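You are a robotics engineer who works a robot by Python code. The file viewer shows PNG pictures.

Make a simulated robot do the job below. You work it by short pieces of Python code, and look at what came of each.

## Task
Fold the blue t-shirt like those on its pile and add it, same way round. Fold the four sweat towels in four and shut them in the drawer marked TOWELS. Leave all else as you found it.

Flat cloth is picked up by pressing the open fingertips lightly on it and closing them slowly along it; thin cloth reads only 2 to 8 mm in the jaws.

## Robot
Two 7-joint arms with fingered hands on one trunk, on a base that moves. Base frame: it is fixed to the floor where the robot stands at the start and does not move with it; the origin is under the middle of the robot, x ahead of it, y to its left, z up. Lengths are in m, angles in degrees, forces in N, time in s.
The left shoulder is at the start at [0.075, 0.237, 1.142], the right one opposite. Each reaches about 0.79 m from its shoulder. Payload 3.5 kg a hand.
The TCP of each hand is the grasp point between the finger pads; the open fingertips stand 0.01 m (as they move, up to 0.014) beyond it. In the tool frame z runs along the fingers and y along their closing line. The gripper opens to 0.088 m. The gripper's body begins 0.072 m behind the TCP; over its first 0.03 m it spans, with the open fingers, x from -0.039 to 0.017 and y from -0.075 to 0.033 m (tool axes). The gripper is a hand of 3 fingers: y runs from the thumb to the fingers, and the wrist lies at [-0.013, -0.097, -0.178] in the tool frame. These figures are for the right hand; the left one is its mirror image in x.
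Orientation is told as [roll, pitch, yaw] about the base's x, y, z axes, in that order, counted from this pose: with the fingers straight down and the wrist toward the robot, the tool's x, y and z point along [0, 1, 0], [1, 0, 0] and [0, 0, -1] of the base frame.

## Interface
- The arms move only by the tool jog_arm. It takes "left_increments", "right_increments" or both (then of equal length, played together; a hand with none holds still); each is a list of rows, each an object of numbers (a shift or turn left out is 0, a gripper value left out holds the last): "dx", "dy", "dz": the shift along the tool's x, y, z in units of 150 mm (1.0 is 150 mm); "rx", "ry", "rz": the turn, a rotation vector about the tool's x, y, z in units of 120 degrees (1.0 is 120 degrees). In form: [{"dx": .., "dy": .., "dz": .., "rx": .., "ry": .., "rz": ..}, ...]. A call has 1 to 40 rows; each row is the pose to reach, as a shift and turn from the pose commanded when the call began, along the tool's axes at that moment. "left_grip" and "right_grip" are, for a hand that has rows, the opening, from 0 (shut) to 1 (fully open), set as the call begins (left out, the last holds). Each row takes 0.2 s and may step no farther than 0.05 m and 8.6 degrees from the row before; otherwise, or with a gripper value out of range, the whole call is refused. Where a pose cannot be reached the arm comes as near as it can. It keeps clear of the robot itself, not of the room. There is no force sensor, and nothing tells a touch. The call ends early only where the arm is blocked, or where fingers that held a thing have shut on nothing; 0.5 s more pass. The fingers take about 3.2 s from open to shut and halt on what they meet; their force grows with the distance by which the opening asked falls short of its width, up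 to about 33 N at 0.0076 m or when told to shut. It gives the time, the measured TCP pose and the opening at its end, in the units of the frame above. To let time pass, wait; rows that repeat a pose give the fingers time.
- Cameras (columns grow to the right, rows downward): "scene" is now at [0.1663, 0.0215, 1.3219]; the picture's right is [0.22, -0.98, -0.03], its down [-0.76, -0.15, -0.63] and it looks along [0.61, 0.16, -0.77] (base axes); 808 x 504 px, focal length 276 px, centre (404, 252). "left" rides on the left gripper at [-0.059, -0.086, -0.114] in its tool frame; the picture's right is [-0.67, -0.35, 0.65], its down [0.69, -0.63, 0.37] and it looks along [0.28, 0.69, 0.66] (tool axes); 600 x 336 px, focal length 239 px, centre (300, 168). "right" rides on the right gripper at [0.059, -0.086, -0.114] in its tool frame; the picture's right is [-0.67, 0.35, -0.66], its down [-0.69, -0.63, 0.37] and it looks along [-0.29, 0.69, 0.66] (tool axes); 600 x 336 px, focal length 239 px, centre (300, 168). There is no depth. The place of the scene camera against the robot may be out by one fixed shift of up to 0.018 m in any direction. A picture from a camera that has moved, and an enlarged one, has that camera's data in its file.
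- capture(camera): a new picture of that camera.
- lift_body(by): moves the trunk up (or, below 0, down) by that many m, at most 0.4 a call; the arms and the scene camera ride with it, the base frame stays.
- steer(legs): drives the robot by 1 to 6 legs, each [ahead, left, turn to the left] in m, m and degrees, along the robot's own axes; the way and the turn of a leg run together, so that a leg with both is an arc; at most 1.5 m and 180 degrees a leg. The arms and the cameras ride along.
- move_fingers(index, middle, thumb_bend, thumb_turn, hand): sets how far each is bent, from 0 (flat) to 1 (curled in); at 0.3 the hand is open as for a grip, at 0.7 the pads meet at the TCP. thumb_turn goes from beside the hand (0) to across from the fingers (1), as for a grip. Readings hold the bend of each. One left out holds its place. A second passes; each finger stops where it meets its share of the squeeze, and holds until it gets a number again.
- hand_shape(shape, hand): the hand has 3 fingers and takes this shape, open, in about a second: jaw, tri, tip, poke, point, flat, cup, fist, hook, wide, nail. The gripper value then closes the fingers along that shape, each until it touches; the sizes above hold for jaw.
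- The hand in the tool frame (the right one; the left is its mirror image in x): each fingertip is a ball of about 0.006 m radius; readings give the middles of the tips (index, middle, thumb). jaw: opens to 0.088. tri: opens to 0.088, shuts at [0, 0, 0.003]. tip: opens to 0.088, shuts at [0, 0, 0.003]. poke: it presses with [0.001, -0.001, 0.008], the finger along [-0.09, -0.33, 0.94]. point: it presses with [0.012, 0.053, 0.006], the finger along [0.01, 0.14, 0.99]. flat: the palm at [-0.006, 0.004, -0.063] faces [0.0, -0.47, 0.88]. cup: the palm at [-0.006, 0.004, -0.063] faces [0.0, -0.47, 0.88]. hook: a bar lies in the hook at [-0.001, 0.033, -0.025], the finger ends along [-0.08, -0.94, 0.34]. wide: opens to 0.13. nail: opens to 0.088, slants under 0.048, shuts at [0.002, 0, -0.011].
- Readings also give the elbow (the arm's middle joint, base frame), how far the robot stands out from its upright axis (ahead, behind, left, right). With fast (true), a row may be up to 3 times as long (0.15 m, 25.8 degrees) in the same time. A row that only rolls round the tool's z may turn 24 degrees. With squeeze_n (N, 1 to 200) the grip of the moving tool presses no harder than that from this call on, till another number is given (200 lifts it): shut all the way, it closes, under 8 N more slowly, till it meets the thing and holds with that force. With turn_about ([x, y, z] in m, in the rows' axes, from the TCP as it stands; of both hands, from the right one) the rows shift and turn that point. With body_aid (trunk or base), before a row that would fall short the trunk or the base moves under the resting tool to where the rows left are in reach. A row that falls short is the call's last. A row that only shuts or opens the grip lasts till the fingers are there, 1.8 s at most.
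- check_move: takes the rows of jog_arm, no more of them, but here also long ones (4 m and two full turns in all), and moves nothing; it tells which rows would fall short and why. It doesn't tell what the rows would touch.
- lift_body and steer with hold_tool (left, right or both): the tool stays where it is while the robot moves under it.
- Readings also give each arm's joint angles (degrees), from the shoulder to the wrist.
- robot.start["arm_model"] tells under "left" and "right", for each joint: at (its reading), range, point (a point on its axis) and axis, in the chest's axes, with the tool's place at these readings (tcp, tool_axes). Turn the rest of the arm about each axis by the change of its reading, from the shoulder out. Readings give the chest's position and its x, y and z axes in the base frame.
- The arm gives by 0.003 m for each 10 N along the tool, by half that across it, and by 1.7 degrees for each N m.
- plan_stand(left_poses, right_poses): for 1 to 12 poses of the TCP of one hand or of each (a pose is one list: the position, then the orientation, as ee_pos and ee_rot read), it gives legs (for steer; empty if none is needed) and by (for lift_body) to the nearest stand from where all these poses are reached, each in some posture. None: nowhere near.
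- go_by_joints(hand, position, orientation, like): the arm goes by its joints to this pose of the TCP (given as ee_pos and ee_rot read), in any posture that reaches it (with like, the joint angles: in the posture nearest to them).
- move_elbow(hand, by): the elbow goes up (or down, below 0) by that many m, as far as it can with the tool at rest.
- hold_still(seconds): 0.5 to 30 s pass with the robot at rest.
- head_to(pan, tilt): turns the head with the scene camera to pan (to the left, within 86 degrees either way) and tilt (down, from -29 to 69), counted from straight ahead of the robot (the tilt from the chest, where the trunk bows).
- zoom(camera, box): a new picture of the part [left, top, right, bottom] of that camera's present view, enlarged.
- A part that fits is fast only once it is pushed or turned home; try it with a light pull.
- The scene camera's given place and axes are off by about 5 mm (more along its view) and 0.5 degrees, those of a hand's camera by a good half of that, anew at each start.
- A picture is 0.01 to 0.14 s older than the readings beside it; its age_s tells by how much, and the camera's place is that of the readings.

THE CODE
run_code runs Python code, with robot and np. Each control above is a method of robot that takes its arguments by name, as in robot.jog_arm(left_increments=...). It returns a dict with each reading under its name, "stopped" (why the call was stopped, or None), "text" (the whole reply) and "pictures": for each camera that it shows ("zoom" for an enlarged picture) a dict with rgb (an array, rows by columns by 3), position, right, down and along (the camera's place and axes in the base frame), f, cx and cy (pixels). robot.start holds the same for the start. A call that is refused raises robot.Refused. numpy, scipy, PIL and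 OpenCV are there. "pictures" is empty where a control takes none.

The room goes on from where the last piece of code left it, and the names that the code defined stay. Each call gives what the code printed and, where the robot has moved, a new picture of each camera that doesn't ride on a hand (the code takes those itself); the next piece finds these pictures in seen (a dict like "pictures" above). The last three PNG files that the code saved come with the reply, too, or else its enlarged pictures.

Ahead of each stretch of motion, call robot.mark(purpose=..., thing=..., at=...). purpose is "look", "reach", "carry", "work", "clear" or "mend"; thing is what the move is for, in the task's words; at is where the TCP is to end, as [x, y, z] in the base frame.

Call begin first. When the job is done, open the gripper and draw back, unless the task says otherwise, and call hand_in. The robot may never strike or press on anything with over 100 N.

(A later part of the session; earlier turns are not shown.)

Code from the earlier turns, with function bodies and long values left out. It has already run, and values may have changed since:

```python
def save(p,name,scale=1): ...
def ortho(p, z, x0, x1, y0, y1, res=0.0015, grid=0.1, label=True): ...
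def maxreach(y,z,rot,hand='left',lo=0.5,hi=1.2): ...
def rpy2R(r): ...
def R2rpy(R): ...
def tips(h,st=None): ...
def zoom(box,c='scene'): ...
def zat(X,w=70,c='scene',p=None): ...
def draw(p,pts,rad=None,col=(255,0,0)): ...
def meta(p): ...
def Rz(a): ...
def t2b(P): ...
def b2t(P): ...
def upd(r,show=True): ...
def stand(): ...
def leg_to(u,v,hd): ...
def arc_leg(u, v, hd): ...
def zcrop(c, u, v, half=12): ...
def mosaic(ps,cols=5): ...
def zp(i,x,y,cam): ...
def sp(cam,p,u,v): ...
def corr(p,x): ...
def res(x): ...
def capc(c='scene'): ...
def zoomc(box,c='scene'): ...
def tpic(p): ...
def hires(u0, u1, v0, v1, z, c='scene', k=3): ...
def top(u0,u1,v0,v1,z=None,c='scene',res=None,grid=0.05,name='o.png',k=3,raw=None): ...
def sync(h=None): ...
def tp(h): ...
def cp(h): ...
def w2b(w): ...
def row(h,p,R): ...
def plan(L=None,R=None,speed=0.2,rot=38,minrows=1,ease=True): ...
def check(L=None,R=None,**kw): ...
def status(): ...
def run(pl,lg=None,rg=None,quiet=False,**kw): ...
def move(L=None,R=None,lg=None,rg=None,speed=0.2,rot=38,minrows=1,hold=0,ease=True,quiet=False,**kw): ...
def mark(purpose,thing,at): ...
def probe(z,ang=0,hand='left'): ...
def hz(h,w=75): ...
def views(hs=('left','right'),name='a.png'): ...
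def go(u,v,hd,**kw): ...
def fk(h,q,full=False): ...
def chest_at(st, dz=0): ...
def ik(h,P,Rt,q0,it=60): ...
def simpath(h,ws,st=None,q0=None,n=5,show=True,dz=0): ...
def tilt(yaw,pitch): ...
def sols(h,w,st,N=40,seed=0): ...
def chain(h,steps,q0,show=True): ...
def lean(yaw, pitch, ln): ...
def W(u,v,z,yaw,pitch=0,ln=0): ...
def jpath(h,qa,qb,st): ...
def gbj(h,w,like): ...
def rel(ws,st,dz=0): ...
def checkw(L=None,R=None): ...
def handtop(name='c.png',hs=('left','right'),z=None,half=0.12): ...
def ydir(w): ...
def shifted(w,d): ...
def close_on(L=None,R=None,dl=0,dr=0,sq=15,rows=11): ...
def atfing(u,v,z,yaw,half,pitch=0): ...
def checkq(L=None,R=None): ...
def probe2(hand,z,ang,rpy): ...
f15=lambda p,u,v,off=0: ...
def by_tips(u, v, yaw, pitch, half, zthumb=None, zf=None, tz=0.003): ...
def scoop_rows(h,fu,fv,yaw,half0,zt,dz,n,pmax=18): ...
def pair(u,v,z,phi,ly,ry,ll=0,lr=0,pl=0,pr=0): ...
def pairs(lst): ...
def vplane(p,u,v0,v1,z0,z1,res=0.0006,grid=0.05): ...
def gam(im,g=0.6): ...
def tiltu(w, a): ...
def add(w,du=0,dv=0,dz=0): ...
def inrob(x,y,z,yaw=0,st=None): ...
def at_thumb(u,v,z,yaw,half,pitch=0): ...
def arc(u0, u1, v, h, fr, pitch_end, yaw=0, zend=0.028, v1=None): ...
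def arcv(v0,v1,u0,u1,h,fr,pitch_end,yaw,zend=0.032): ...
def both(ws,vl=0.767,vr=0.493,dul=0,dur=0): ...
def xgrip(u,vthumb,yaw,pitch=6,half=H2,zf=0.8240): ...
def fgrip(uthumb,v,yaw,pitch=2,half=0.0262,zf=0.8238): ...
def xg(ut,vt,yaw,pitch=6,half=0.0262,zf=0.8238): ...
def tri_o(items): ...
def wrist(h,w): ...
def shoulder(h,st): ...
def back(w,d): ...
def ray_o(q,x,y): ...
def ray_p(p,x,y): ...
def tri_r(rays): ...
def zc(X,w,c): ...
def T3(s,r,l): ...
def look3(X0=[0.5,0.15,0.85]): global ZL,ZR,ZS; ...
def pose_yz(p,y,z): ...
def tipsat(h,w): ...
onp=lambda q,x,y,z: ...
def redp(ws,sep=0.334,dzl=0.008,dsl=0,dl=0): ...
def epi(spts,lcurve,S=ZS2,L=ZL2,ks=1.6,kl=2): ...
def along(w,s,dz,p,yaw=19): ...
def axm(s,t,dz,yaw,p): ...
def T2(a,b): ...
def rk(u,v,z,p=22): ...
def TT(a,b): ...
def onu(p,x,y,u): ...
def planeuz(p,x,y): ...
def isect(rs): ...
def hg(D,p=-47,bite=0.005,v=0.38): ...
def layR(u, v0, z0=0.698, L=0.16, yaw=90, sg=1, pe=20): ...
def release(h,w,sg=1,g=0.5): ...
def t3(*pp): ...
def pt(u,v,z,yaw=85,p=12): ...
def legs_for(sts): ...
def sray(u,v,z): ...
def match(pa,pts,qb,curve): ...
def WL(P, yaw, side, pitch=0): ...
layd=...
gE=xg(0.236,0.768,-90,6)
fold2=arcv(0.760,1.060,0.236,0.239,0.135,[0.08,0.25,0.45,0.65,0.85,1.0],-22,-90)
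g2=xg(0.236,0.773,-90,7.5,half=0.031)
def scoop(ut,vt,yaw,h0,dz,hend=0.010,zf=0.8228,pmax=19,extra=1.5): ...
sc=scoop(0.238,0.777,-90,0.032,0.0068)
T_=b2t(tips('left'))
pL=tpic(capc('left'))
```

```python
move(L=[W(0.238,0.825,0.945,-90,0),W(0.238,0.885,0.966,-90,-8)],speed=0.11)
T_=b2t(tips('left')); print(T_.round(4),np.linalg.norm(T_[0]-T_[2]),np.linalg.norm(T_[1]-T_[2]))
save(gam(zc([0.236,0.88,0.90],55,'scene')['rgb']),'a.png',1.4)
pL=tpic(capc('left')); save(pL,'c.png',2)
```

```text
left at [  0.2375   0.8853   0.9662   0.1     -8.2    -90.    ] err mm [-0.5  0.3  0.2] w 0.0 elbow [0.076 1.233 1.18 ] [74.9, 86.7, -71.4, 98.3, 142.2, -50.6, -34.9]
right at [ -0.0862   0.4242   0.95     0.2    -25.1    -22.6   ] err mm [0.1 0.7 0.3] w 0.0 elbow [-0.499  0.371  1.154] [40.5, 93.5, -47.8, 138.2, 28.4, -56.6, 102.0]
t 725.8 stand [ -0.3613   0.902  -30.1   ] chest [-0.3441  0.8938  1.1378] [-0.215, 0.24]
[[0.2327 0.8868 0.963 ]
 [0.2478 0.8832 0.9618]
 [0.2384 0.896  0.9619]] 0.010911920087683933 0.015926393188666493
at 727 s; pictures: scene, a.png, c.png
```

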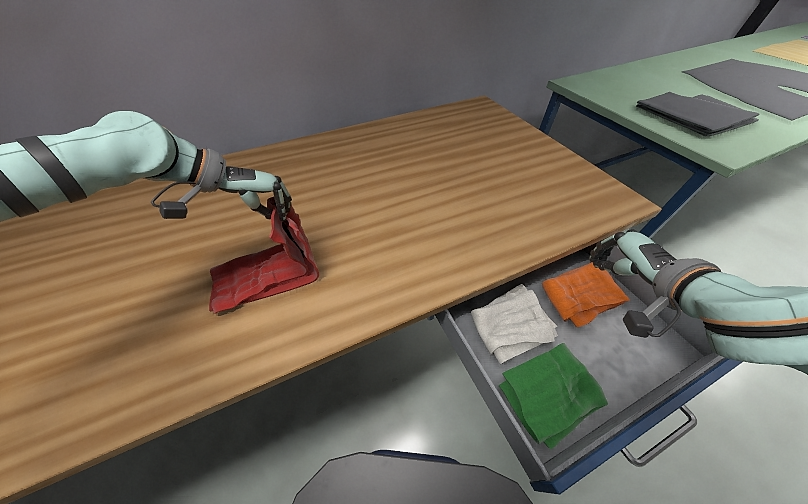

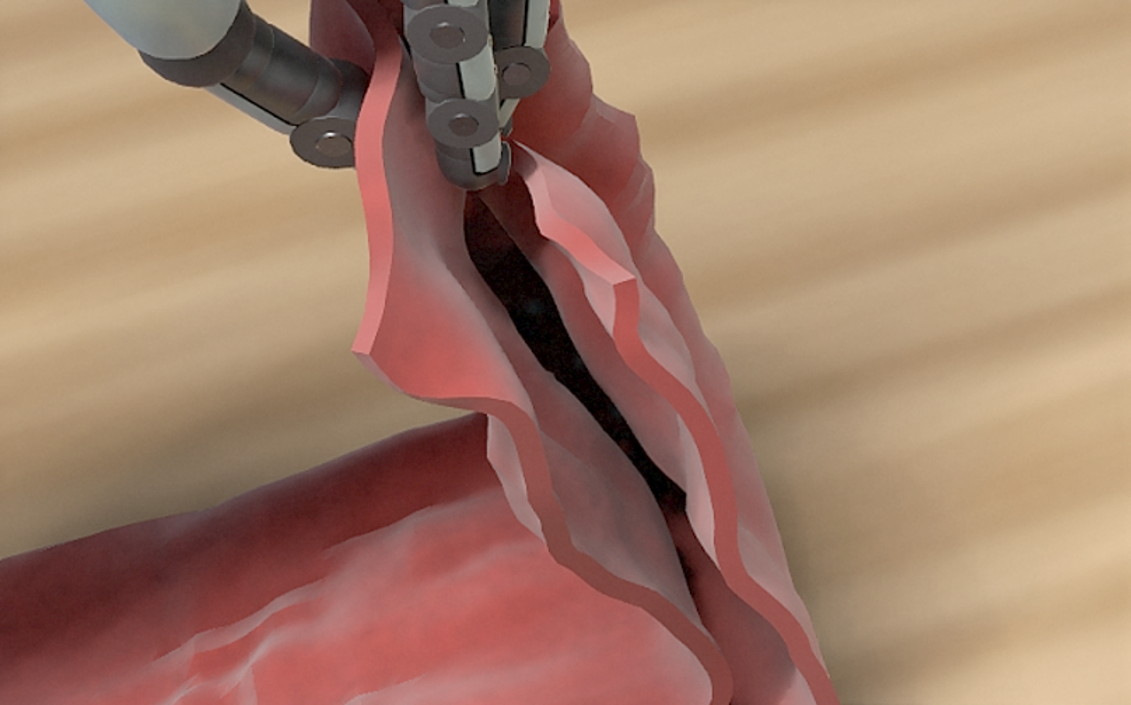

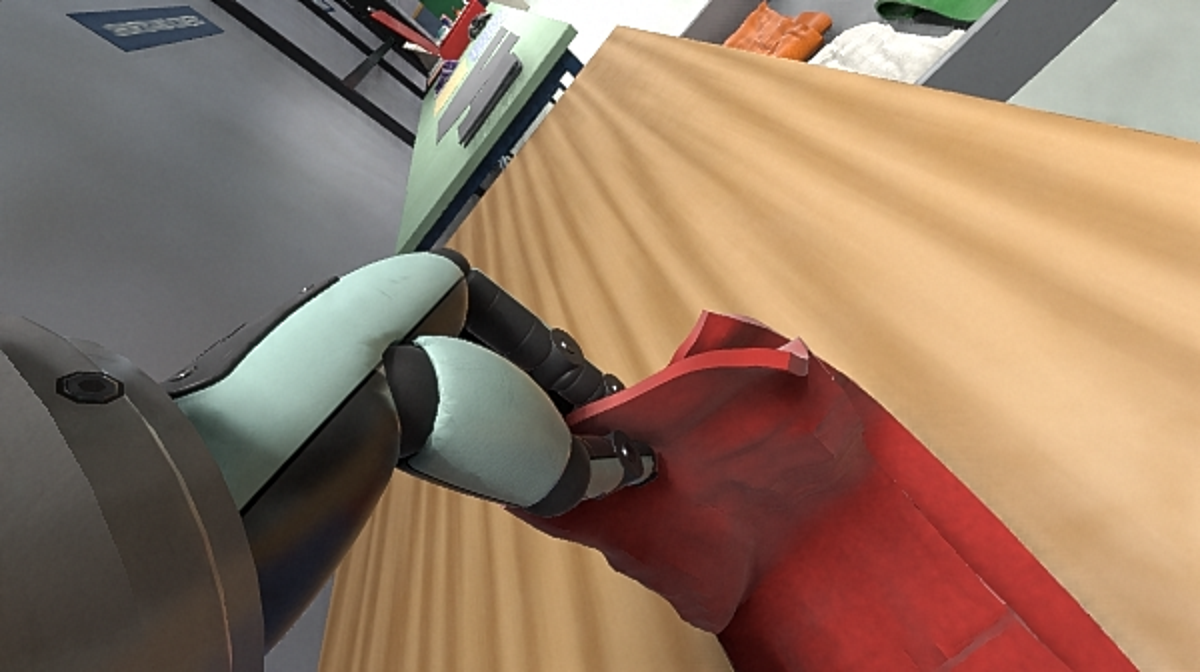

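```python
ws=[W(0.239,0.95,0.960,-90,-14),W(0.240,1.01,0.925,-90,-19),W(0.240,1.045,0.885,-90,-23),W(0.240,1.056,0.860,-90,-25)]
if check(ws,None,speed=0.12):
    move(L=ws,speed=0.12)
    T_=b2t(tips('left')); print(T_.round(4),np.linalg.norm(T_[0]-T_[2]),np.linalg.norm(T_[1]-T_[2]))
    save(gam(zc([0.236,1.0,0.85],55,'scene')['rgb']),'a.png',1.4)
    pL=tpic(capc('left')); save(pL,'c.png',2)
    top(0.12,0.36,0.84,1.14,name='o.png',z=0.835,grid=0.025)
```

```text
11 rows: every row is in reach
left at [  0.2396   1.0562   0.8594   0.1    -24.9    -89.9   ] err mm [-0.4  0.2 -0.6] w 0.0 elbow [-0.014  1.313  1.047] [7.3, 74.8, -7.9, 80.8, 160.8, -73.1, -68.7]
right at [ -0.0863   0.4246   0.9499   0.2    -25.1    -22.6   ] err mm [0.  1.1 0.2] w 0.0 elbow [-0.498  0.371  1.154] [41.2, 93.7, -48.5, 138.2, 28.4, -56.5, 102.2]
t 729.8 stand [ -0.3613   0.902  -30.1   ] chest [-0.3443  0.8944  1.137 ] [-0.215, 0.24]
[[0.234  1.0548 0.8571]
 [0.2499 1.0526 0.8561]
 [0.2407 1.0638 0.8518]] 0.012411688039907857 0.015081445554057427
at 730 s; pictures: scene, a.png, c.png, o.png
```

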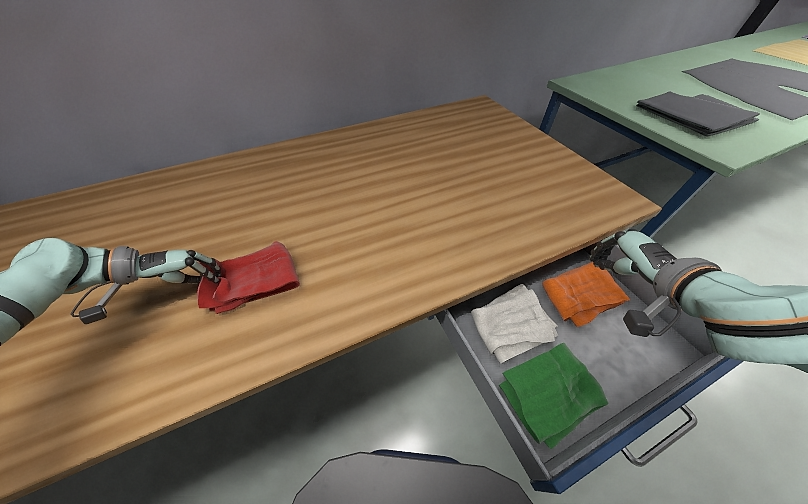

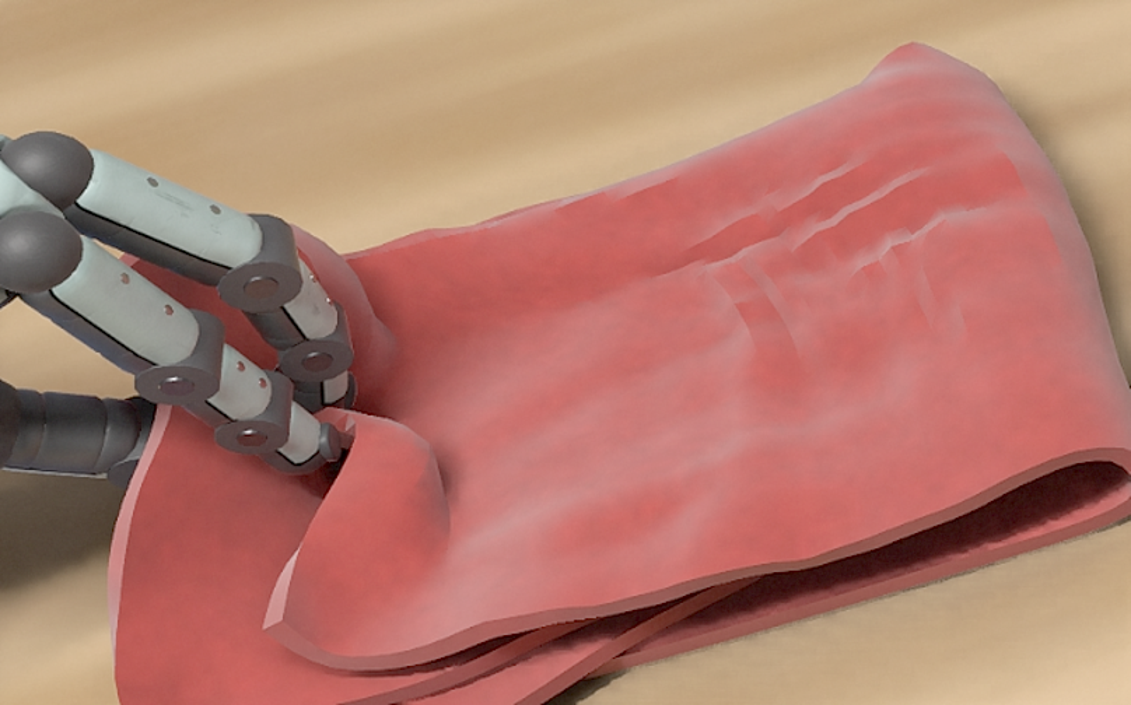

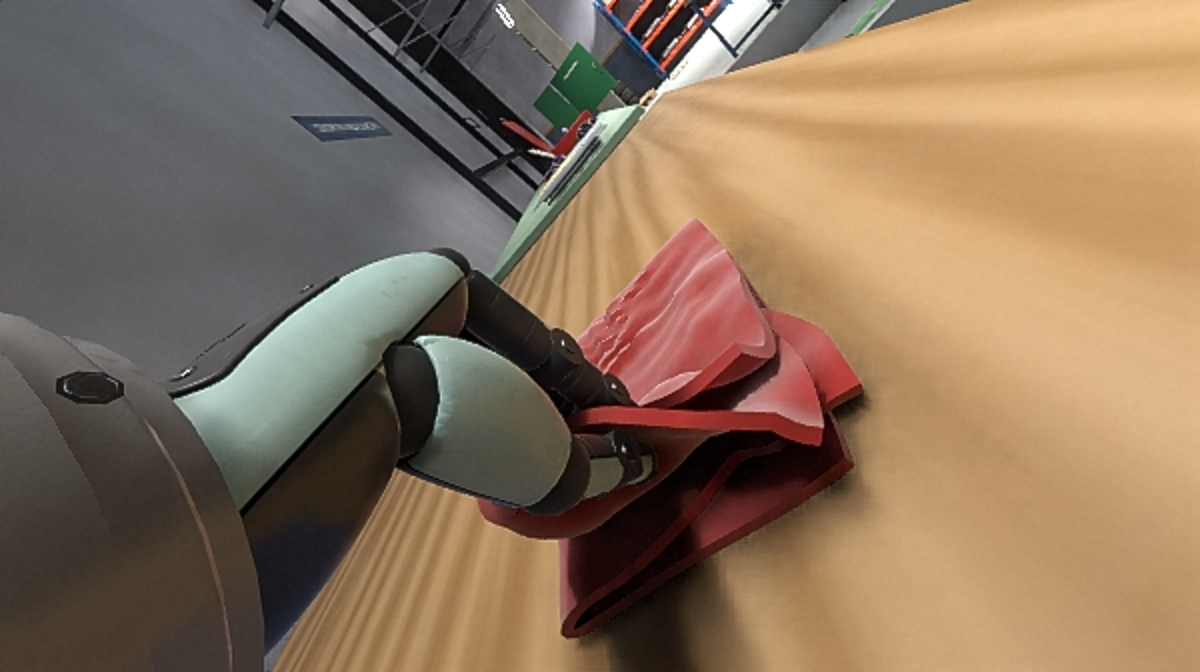

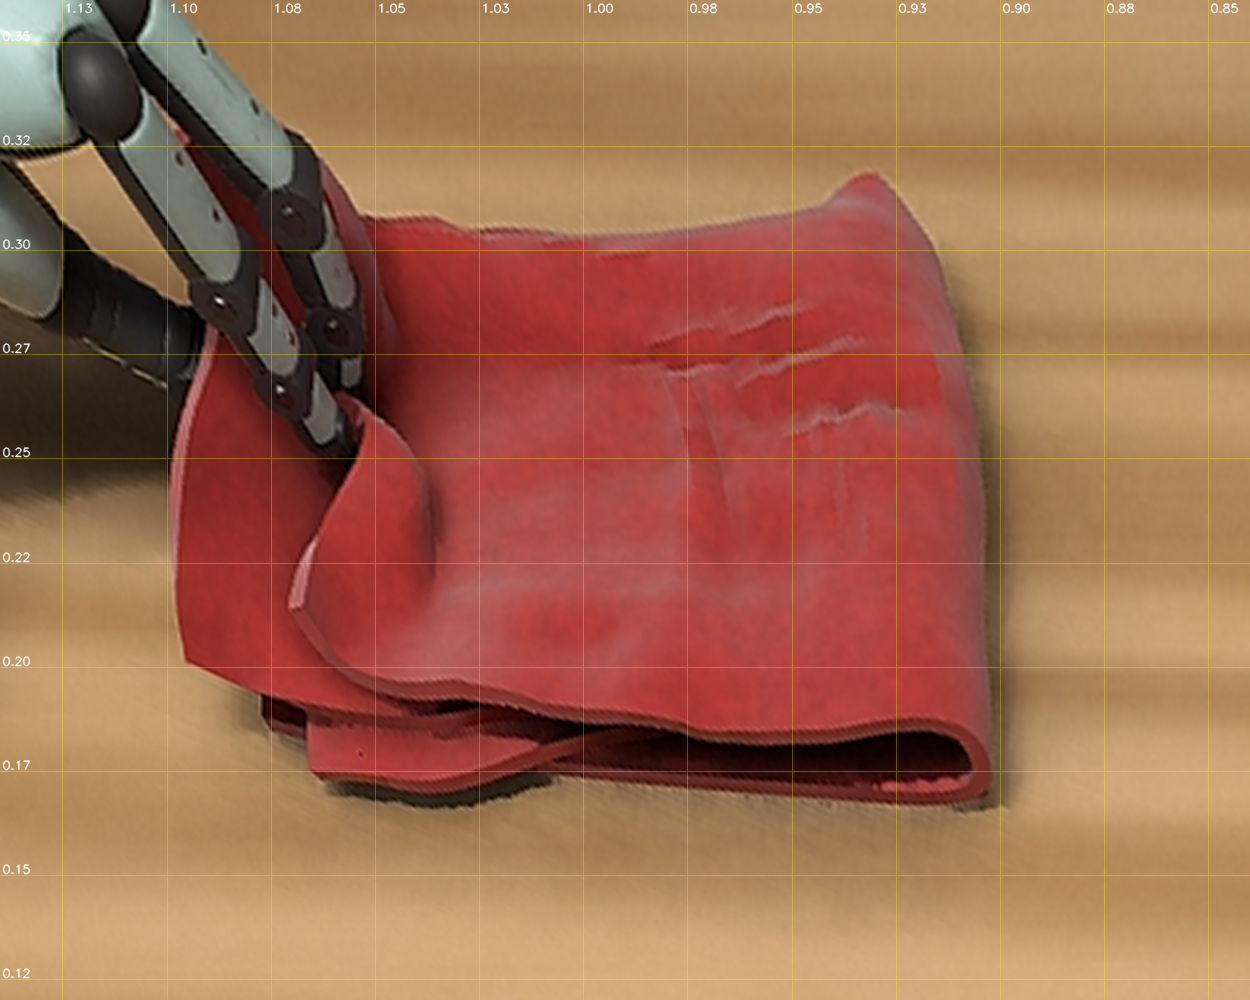

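```python
w=ws[-1]
mark('clear','red sweat towel',add(w,0,0.06,0.04))
move(L=[add(w,0,0.014,0.004)],lg=0.36,minrows=6,ease=False,quiet=True)
move(L=[add(w,0,0.04,0.012),add(w,0,0.062,0.04),W(0.24,1.105,0.935,-90,-18)],speed=0.1)
save(gam(zc([0.236,1.0,0.85],55,'scene')['rgb']),'a.png',1.4)
pL=tpic(capc('left')); save(pL,'c.png',2)
top(0.12,0.36,0.84,1.14,name='o.png',z=0.835,grid=0.025)
```

```text
left at [  0.2391   1.1057   0.9341   0.     -18.1    -89.8   ] err mm [-0.9  0.7 -0.9] w 0.0325 elbow [-0.028  1.32   1.041] [2.9, 70.9, 18.0, 83.7, 150.2, -95.5, -42.7]
right at [ -0.086    0.4248   0.9502   0.2    -25.1    -22.6   ] err mm [0.3 1.3 0.5] w 0.0 elbow [-0.498  0.371  1.155] [41.1, 93.4, -48.6, 138.0, 28.2, -56.5, 102.2]
t 733.3 stand [ -0.3613   0.9019 -30.1   ] chest [-0.3446  0.8948  1.1384] [-0.215, 0.24]
at 733 s; pictures: scene, a.png, c.png, o.png
```

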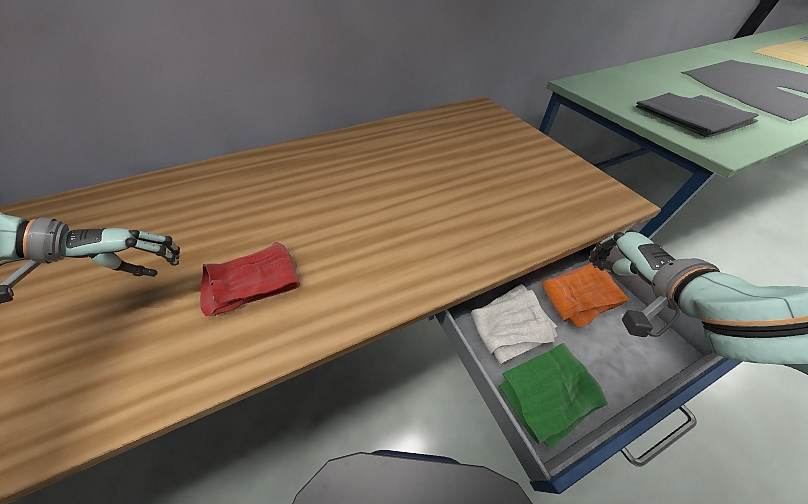

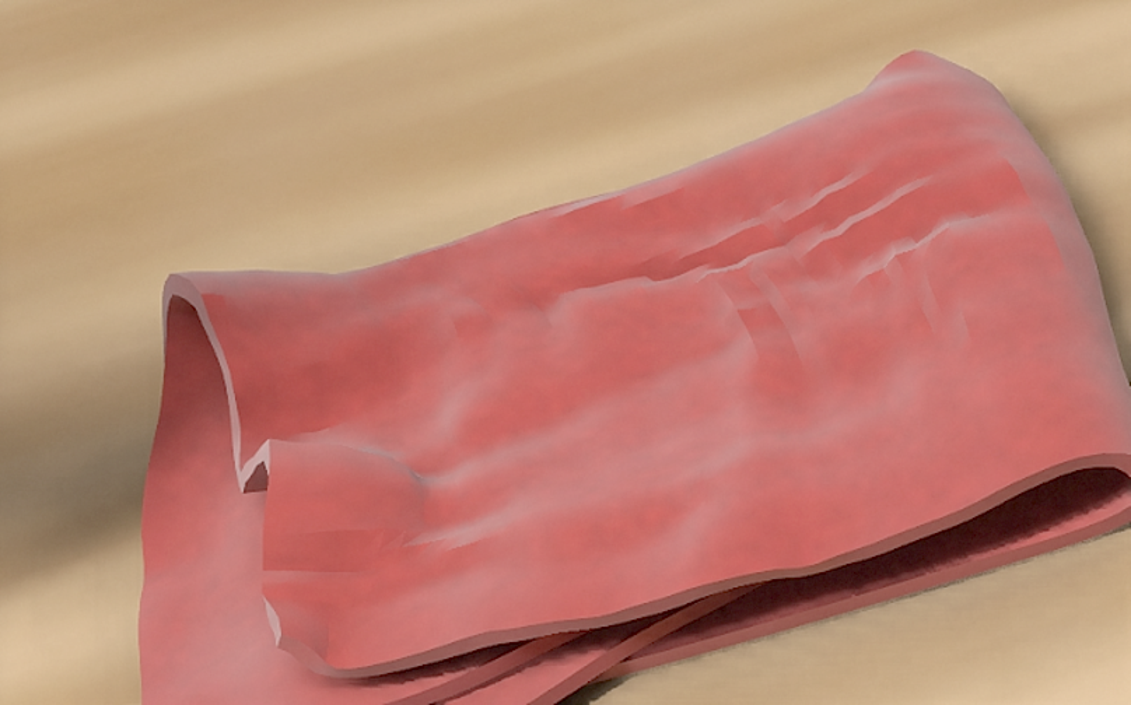

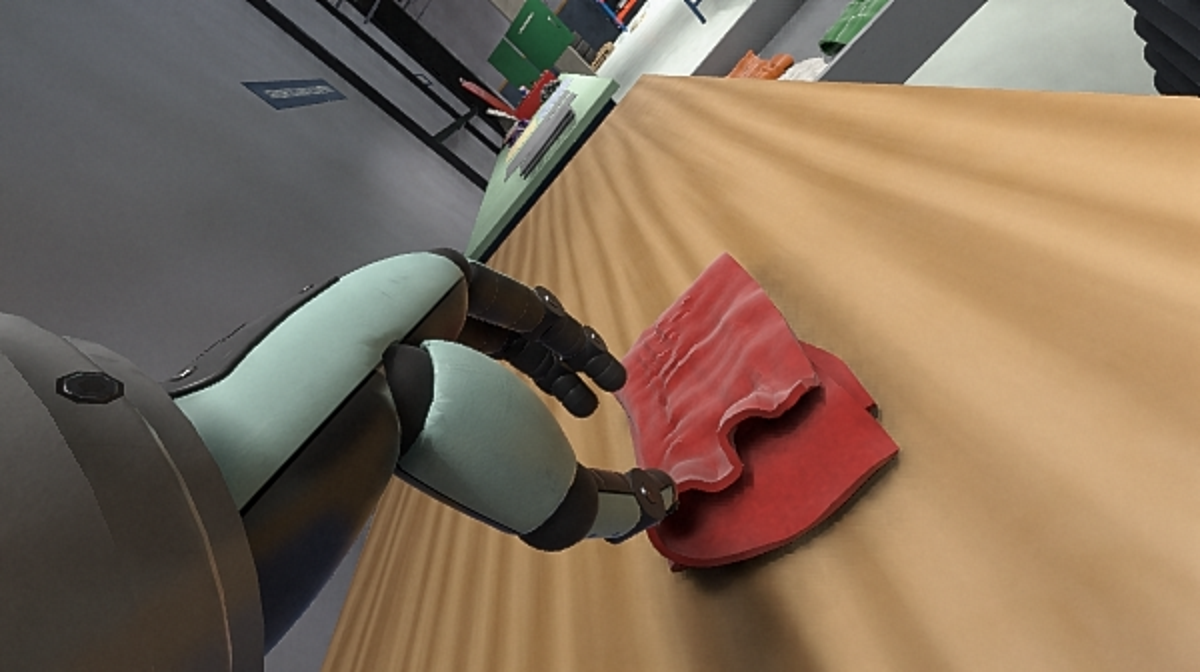

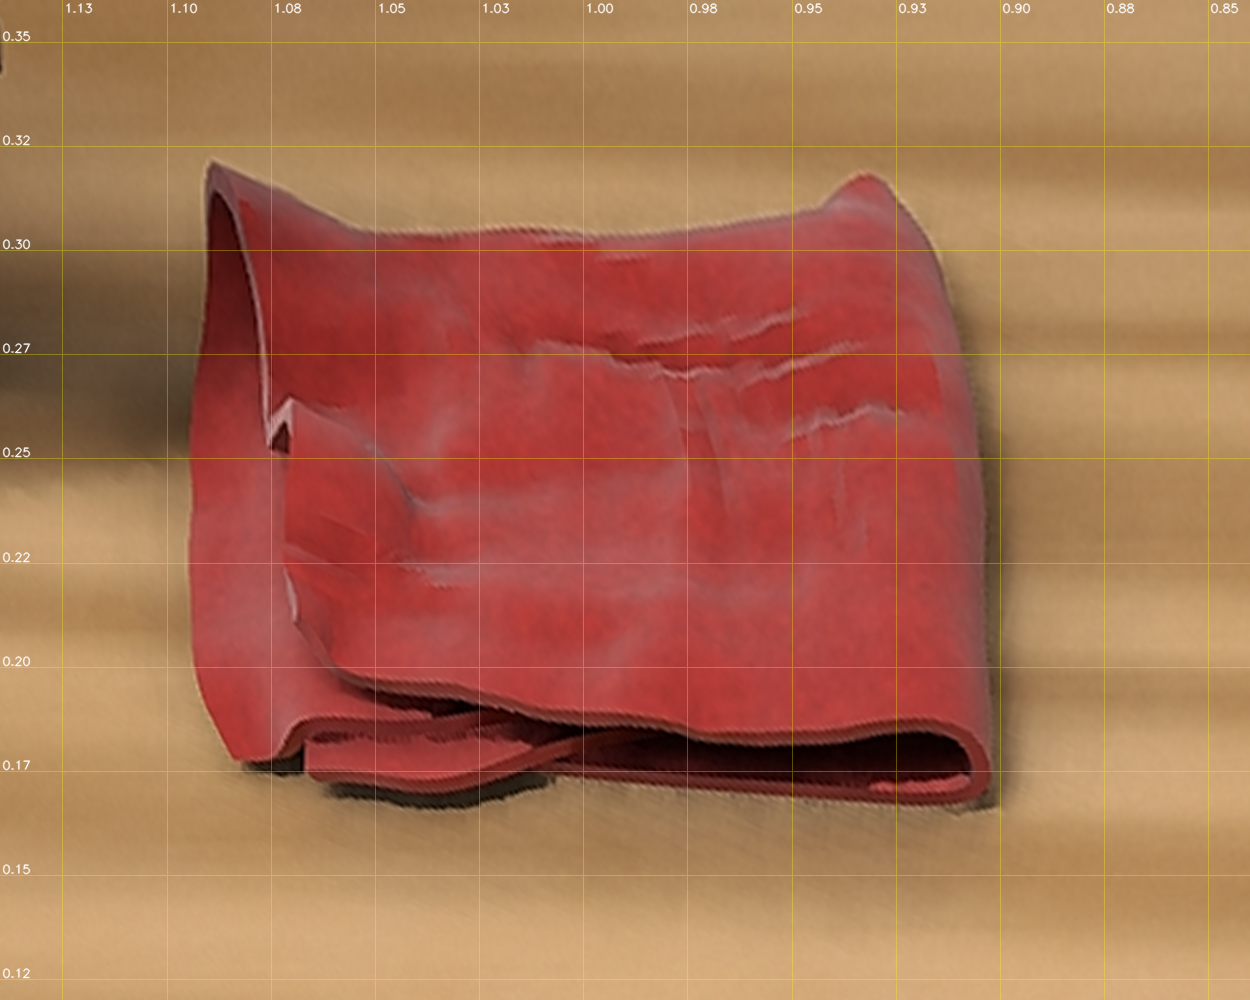

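```python
sc=scoop(0.232,0.950,-87,0.032,0.0125,hend=0.011,pmax=24)
print(np.round(sc,4)[:,[0,1,2,4]])
ws=[W(0.238,1.02,0.935,-89,-4),add(sc[0],0,0.012,0.075),add(sc[0],0,0,0.04)]
mark('reach','red sweat towel',sc[0])
if check(ws+[sc[0],sc[-1]],None):
    move(L=ws,lg=0.58,speed=0.16)
    print(b2t(tips('left')).round(4))
    pL=tpic(capc('left')); save(pL,'c.png',2)
    save(ortho(pL,0.84,0.14,0.34,0.84,1.04,0.0003,0.025),'b.png')
    save(gam(zc([0.236,0.95,0.85],45,'scene')['rgb']),'a.png',1.4)
```

```text
[[ 0.2337  0.9179  0.8327 11.263 ]
 [ 0.2335  0.9207  0.8327 12.3378]
 [ 0.2334  0.9234  0.8326 13.6417]
 [ 0.2333  0.9261  0.8326 15.2575]
 [ 0.2331  0.9289  0.8326 17.3147]
 [ 0.233   0.9316  0.8325 20.0272]
 [ 0.2328  0.9343  0.8324 23.78  ]
 [ 0.2327  0.9369  0.8314 24.    ]
 [ 0.2326  0.9385  0.8307 24.    ]
 [ 0.2326  0.9385  0.8307 24.    ]
 [ 0.2326  0.9385  0.8307 24.    ]]
10 rows: every row is in reach
left at [  0.2327   0.9185   0.8722  -0.      11.3    -86.9   ] err mm [-0.9  0.6 -0.5] w 0.0493 elbow [0.071 1.212 1.042] [42.5, 64.8, -28.4, 95.8, 109.5, -88.1, -2.6]
right at [ -0.0864   0.4243   0.9501   0.2    -25.1    -22.6   ] err mm [-0.1  0.8  0.4] w 0.0 elbow [-0.499  0.371  1.155] [41.0, 93.5, -48.6, 138.2, 28.1, -56.5, 102.3]
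t 735.4 stand [ -0.3613   0.902  -30.2   ] chest [-0.3444  0.8941  1.1384] [-0.215, 0.24]
[[0.2296 0.8882 0.8632]
 [0.2435 0.889  0.8634]
 [0.231  0.95   0.8771]]
at 735 s; pictures: scene, c.png, b.png, a.png
```

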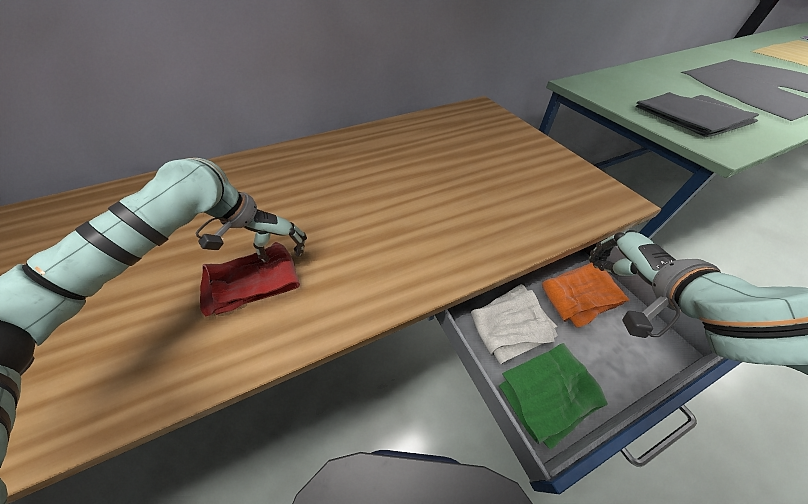

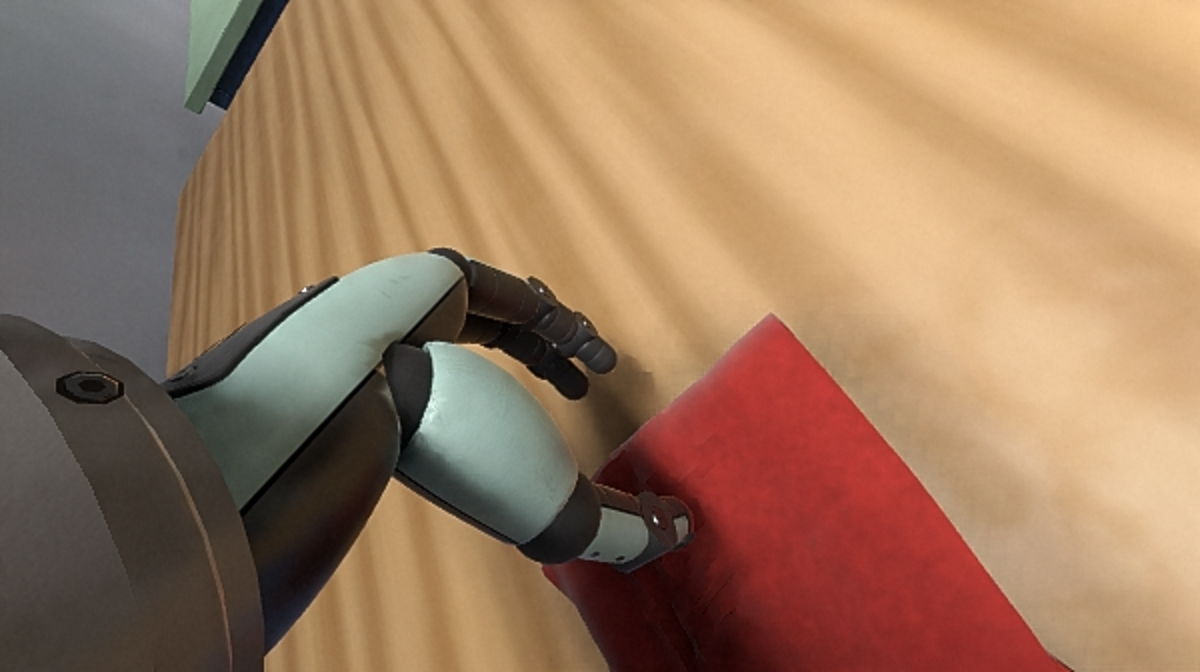

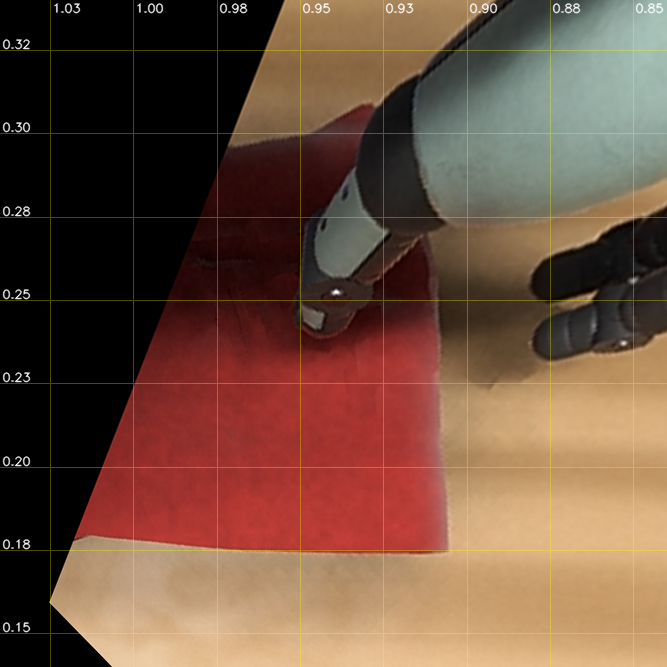

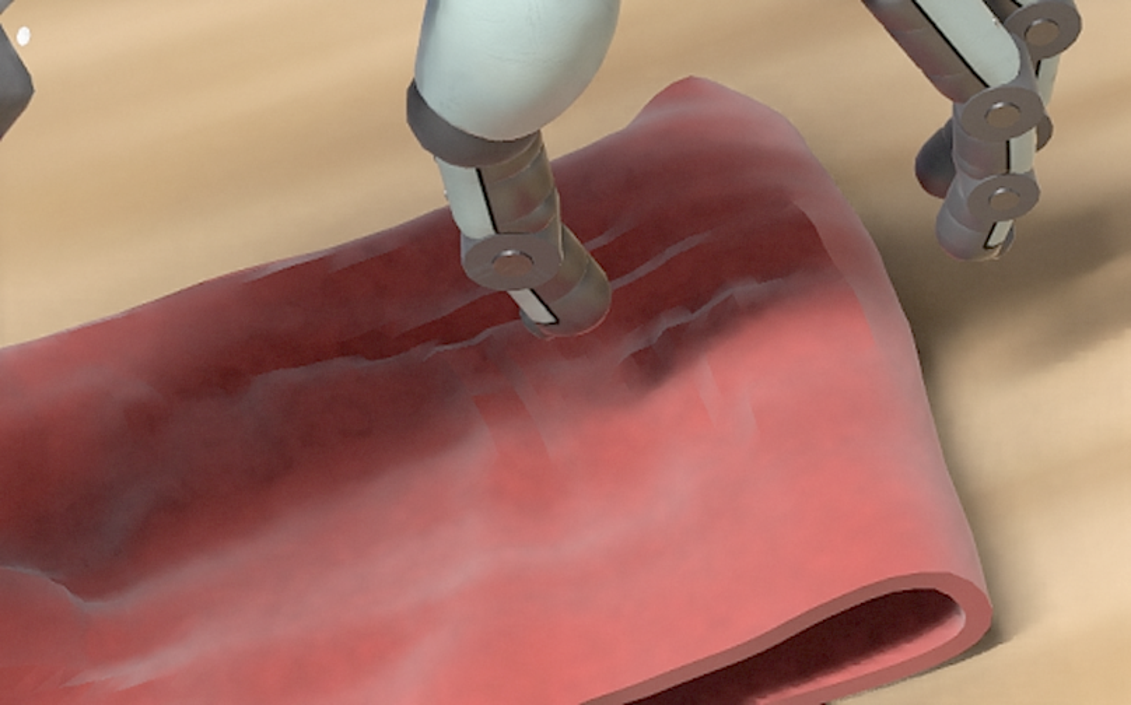

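```python
sc=scoop(0.237,0.953,-87,0.032,0.0125,hend=0.011,pmax=24)
move(L=[sc[0]],speed=0.07,quiet=True); print(b2t(tips('left')).round(4))
run({'left':[w2b(w) for w in sc[1:]]},lg=0,squeeze_n=20)
T_=b2t(tips('left')); print(T_.round(4),np.linalg.norm(T_[0]-T_[2]),np.linalg.norm(T_[1]-T_[2]))
save(gam(zc([0.236,0.95,0.85],45,'scene')['rgb']),'a.png',1.4)
pL=tpic(capc('left')); save(pL,'c.png',2)
```

```text
[[0.2344 0.8896 0.8261]
 [0.2484 0.8904 0.8264]
 [0.2353 0.9519 0.84  ]]
left at [  0.2366   0.9399   0.832    0.2     23.8    -86.9   ] err mm [-1.  -1.5  1.3] w 0.0037 elbow [0.079 1.194 1.039] [46.4, 62.4, -36.8, 90.9, 105.3, -95.0, 1.2]
right at [ -0.0867   0.4236   0.9498   0.3    -25.2    -22.6   ] err mm [-0.4  0.1  0.1] w 0.0 elbow [-0.498  0.371  1.155] [41.1, 93.5, -48.6, 138.1, 28.2, -56.5, 102.3]
t 739.3 stand [ -0.3613   0.902  -30.1   ] chest [-0.345   0.8934  1.1384] [-0.215, 0.24]
[[0.2306 0.9374 0.8268]
 [0.2466 0.9386 0.8277]
 [0.2368 0.9585 0.8372]] 0.02435097533980939 0.02412861371898523
at 739 s; pictures: scene, a.png, c.png
```

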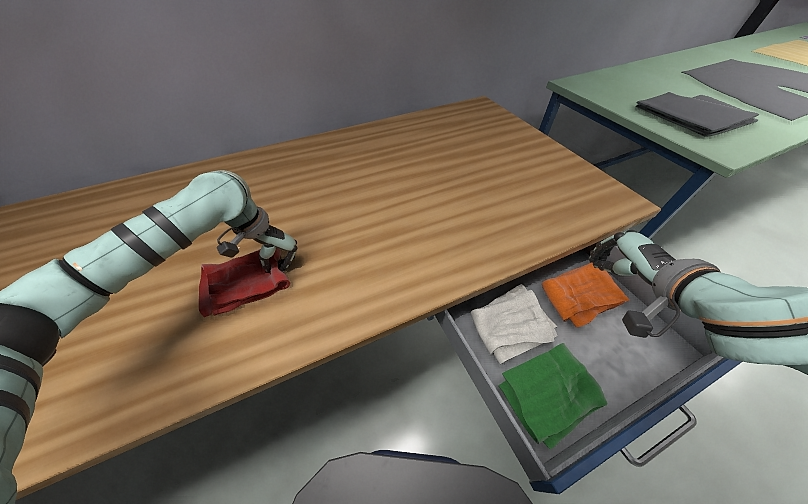

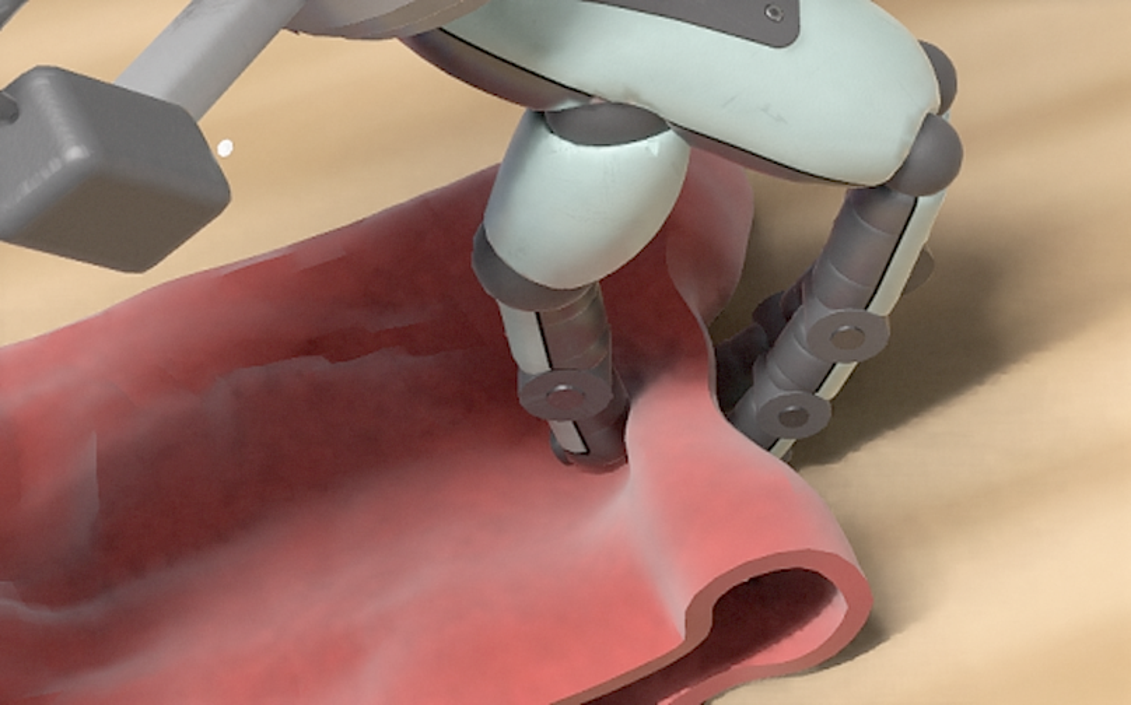

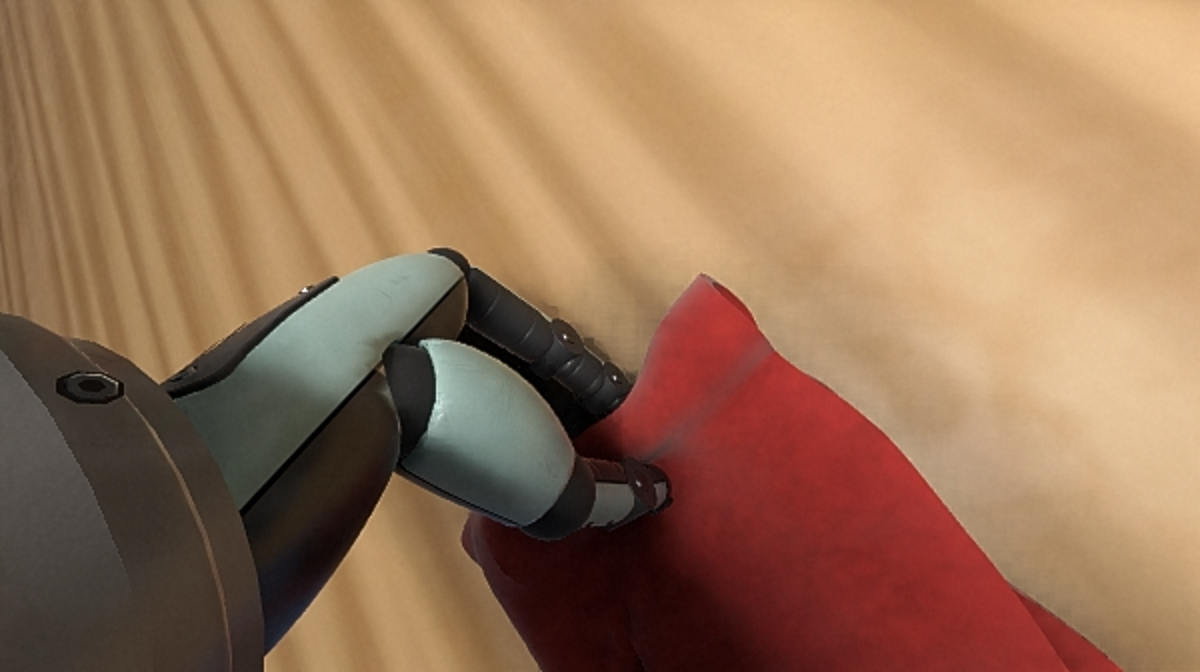

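```python
mark('carry','red sweat towel',layd[-1])
move(L=[W(0.237,0.943,0.86,-87,21),W(0.237,0.958,0.905,-87,15)],speed=0.08)
T_=b2t(tips('left')); print(T_.round(4),np.linalg.norm(T_[0]-T_[2]),np.linalg.norm(T_[1]-T_[2]))
save(gam(zc([0.236,0.98,0.87],50,'scene')['rgb']),'a.png',1.4)
pL=tpic(capc('left')); save(pL,'c.png',2)
```

```text
left at [  0.2364   0.9579   0.9048   0.1     14.7    -87.    ] err mm [-0.6 -0.1 -0.2] w 0.0 elbow [0.069 1.233 1.071] [42.7, 71.7, -26.6, 97.4, 116.6, -93.4, -1.7]
right at [ -0.0863   0.4243   0.9501   0.2    -25.1    -22.6   ] err mm [-0.   0.8  0.4] w 0.0 elbow [-0.499  0.371  1.155] [41.1, 93.6, -48.5, 138.2, 28.3, -56.5, 102.3]
t 741.2 stand [ -0.3613   0.9019 -30.2   ] chest [-0.3442  0.8939  1.1378] [-0.215, 0.24]
[[0.2319 0.9574 0.9018]
 [0.2462 0.9579 0.8997]
 [0.2362 0.9741 0.9057]] 0.017657293110780122 0.019923855048659646
at 741 s; pictures: scene, a.png, c.png
```

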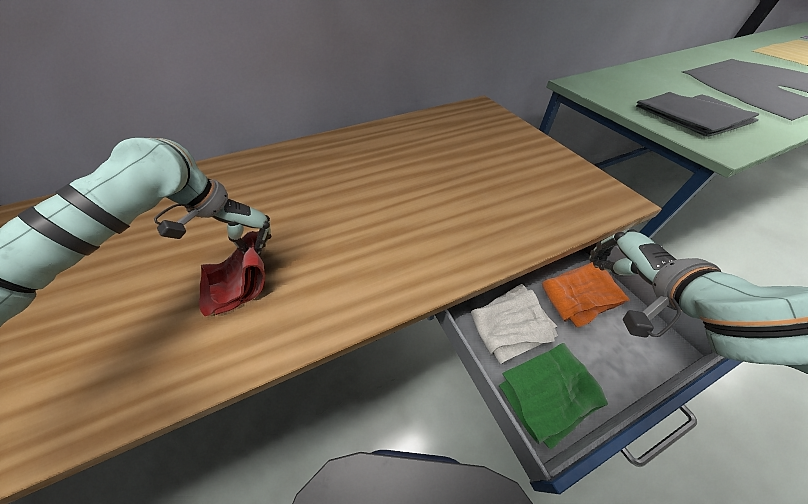

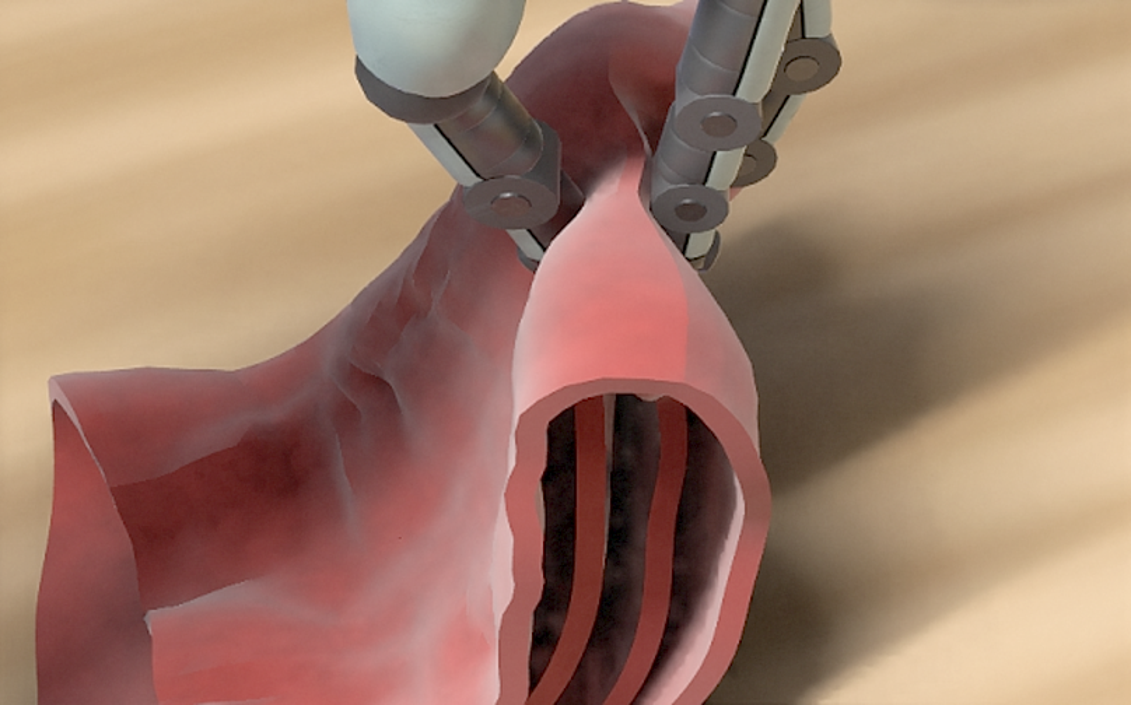

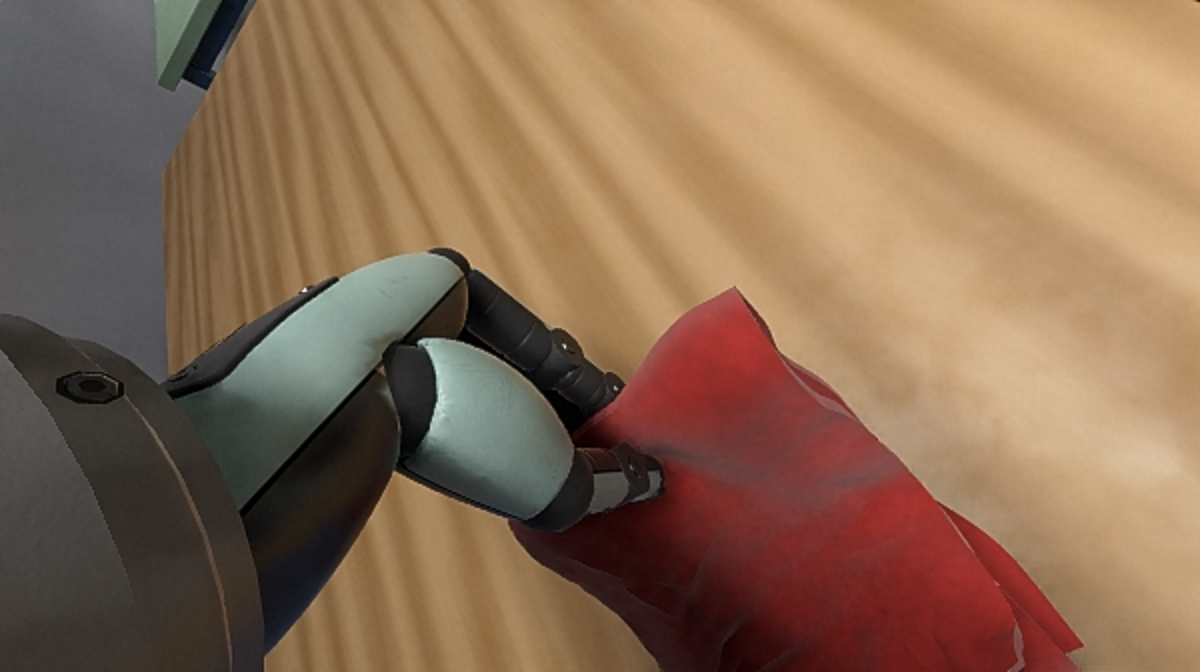

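```python
def arcpts(leg,n=11):
    s=stand(); out=[]
    for a in np.linspace(0,1,n):
        th=np.radians(leg[2])*a
        if abs(th)>1e-6: V=np.array([[np.sin(th),-(1-np.cos(th))],[1-np.cos(th),np.sin(th)]])/th
        else: V=np.eye(2)
        d=V@(np.array(leg[:2])*a); p=Rz(s[2])[:2,:2]@d+s[:2]; out.append([p[0],p[1],s[2]+leg[2]*a])
    return np.array(out)
st3=np.array([-0.535,0.78,-65.])
lg_=legs_for([st3]); P_=arcpts(lg_[0]); print(lg_)
print(np.c_[P_,np.hypot(P_[:,0]+0.323,P_[:,1]-0.638)].round(3))
Lc,=rel([W(-0.21,0.47,1.03,-90,10)],st3); print(np.round(Lc,3))
wsu=[W(0.235,0.975,0.97,-86,11),W(0.20,0.95,1.025,-78,10),Lc]
print(check(wsu,None))
```

```text
[[-0.027514684047794204, -0.21369780703910618, -34.8]]
[[ -0.361   0.902 -30.2     0.267]
 [ -0.375   0.885 -33.68    0.253]
 [ -0.39    0.869 -37.16    0.241]
 [ -0.405   0.854 -40.64    0.232]
 [ -0.422   0.841 -44.12    0.225]
 [ -0.439   0.828 -47.6     0.222]
 [ -0.457   0.816 -51.08    0.223]
 [ -0.476   0.805 -54.56    0.226]
 [ -0.495   0.796 -58.04    0.233]
 [ -0.515   0.787 -61.52    0.243]
 [ -0.535   0.78  -65.      0.255]]
[  0.082   0.833   1.03    0.     10.    -55.2  ]
9 rows: every row is in reach
True
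at 741 s; pictures: scene
```

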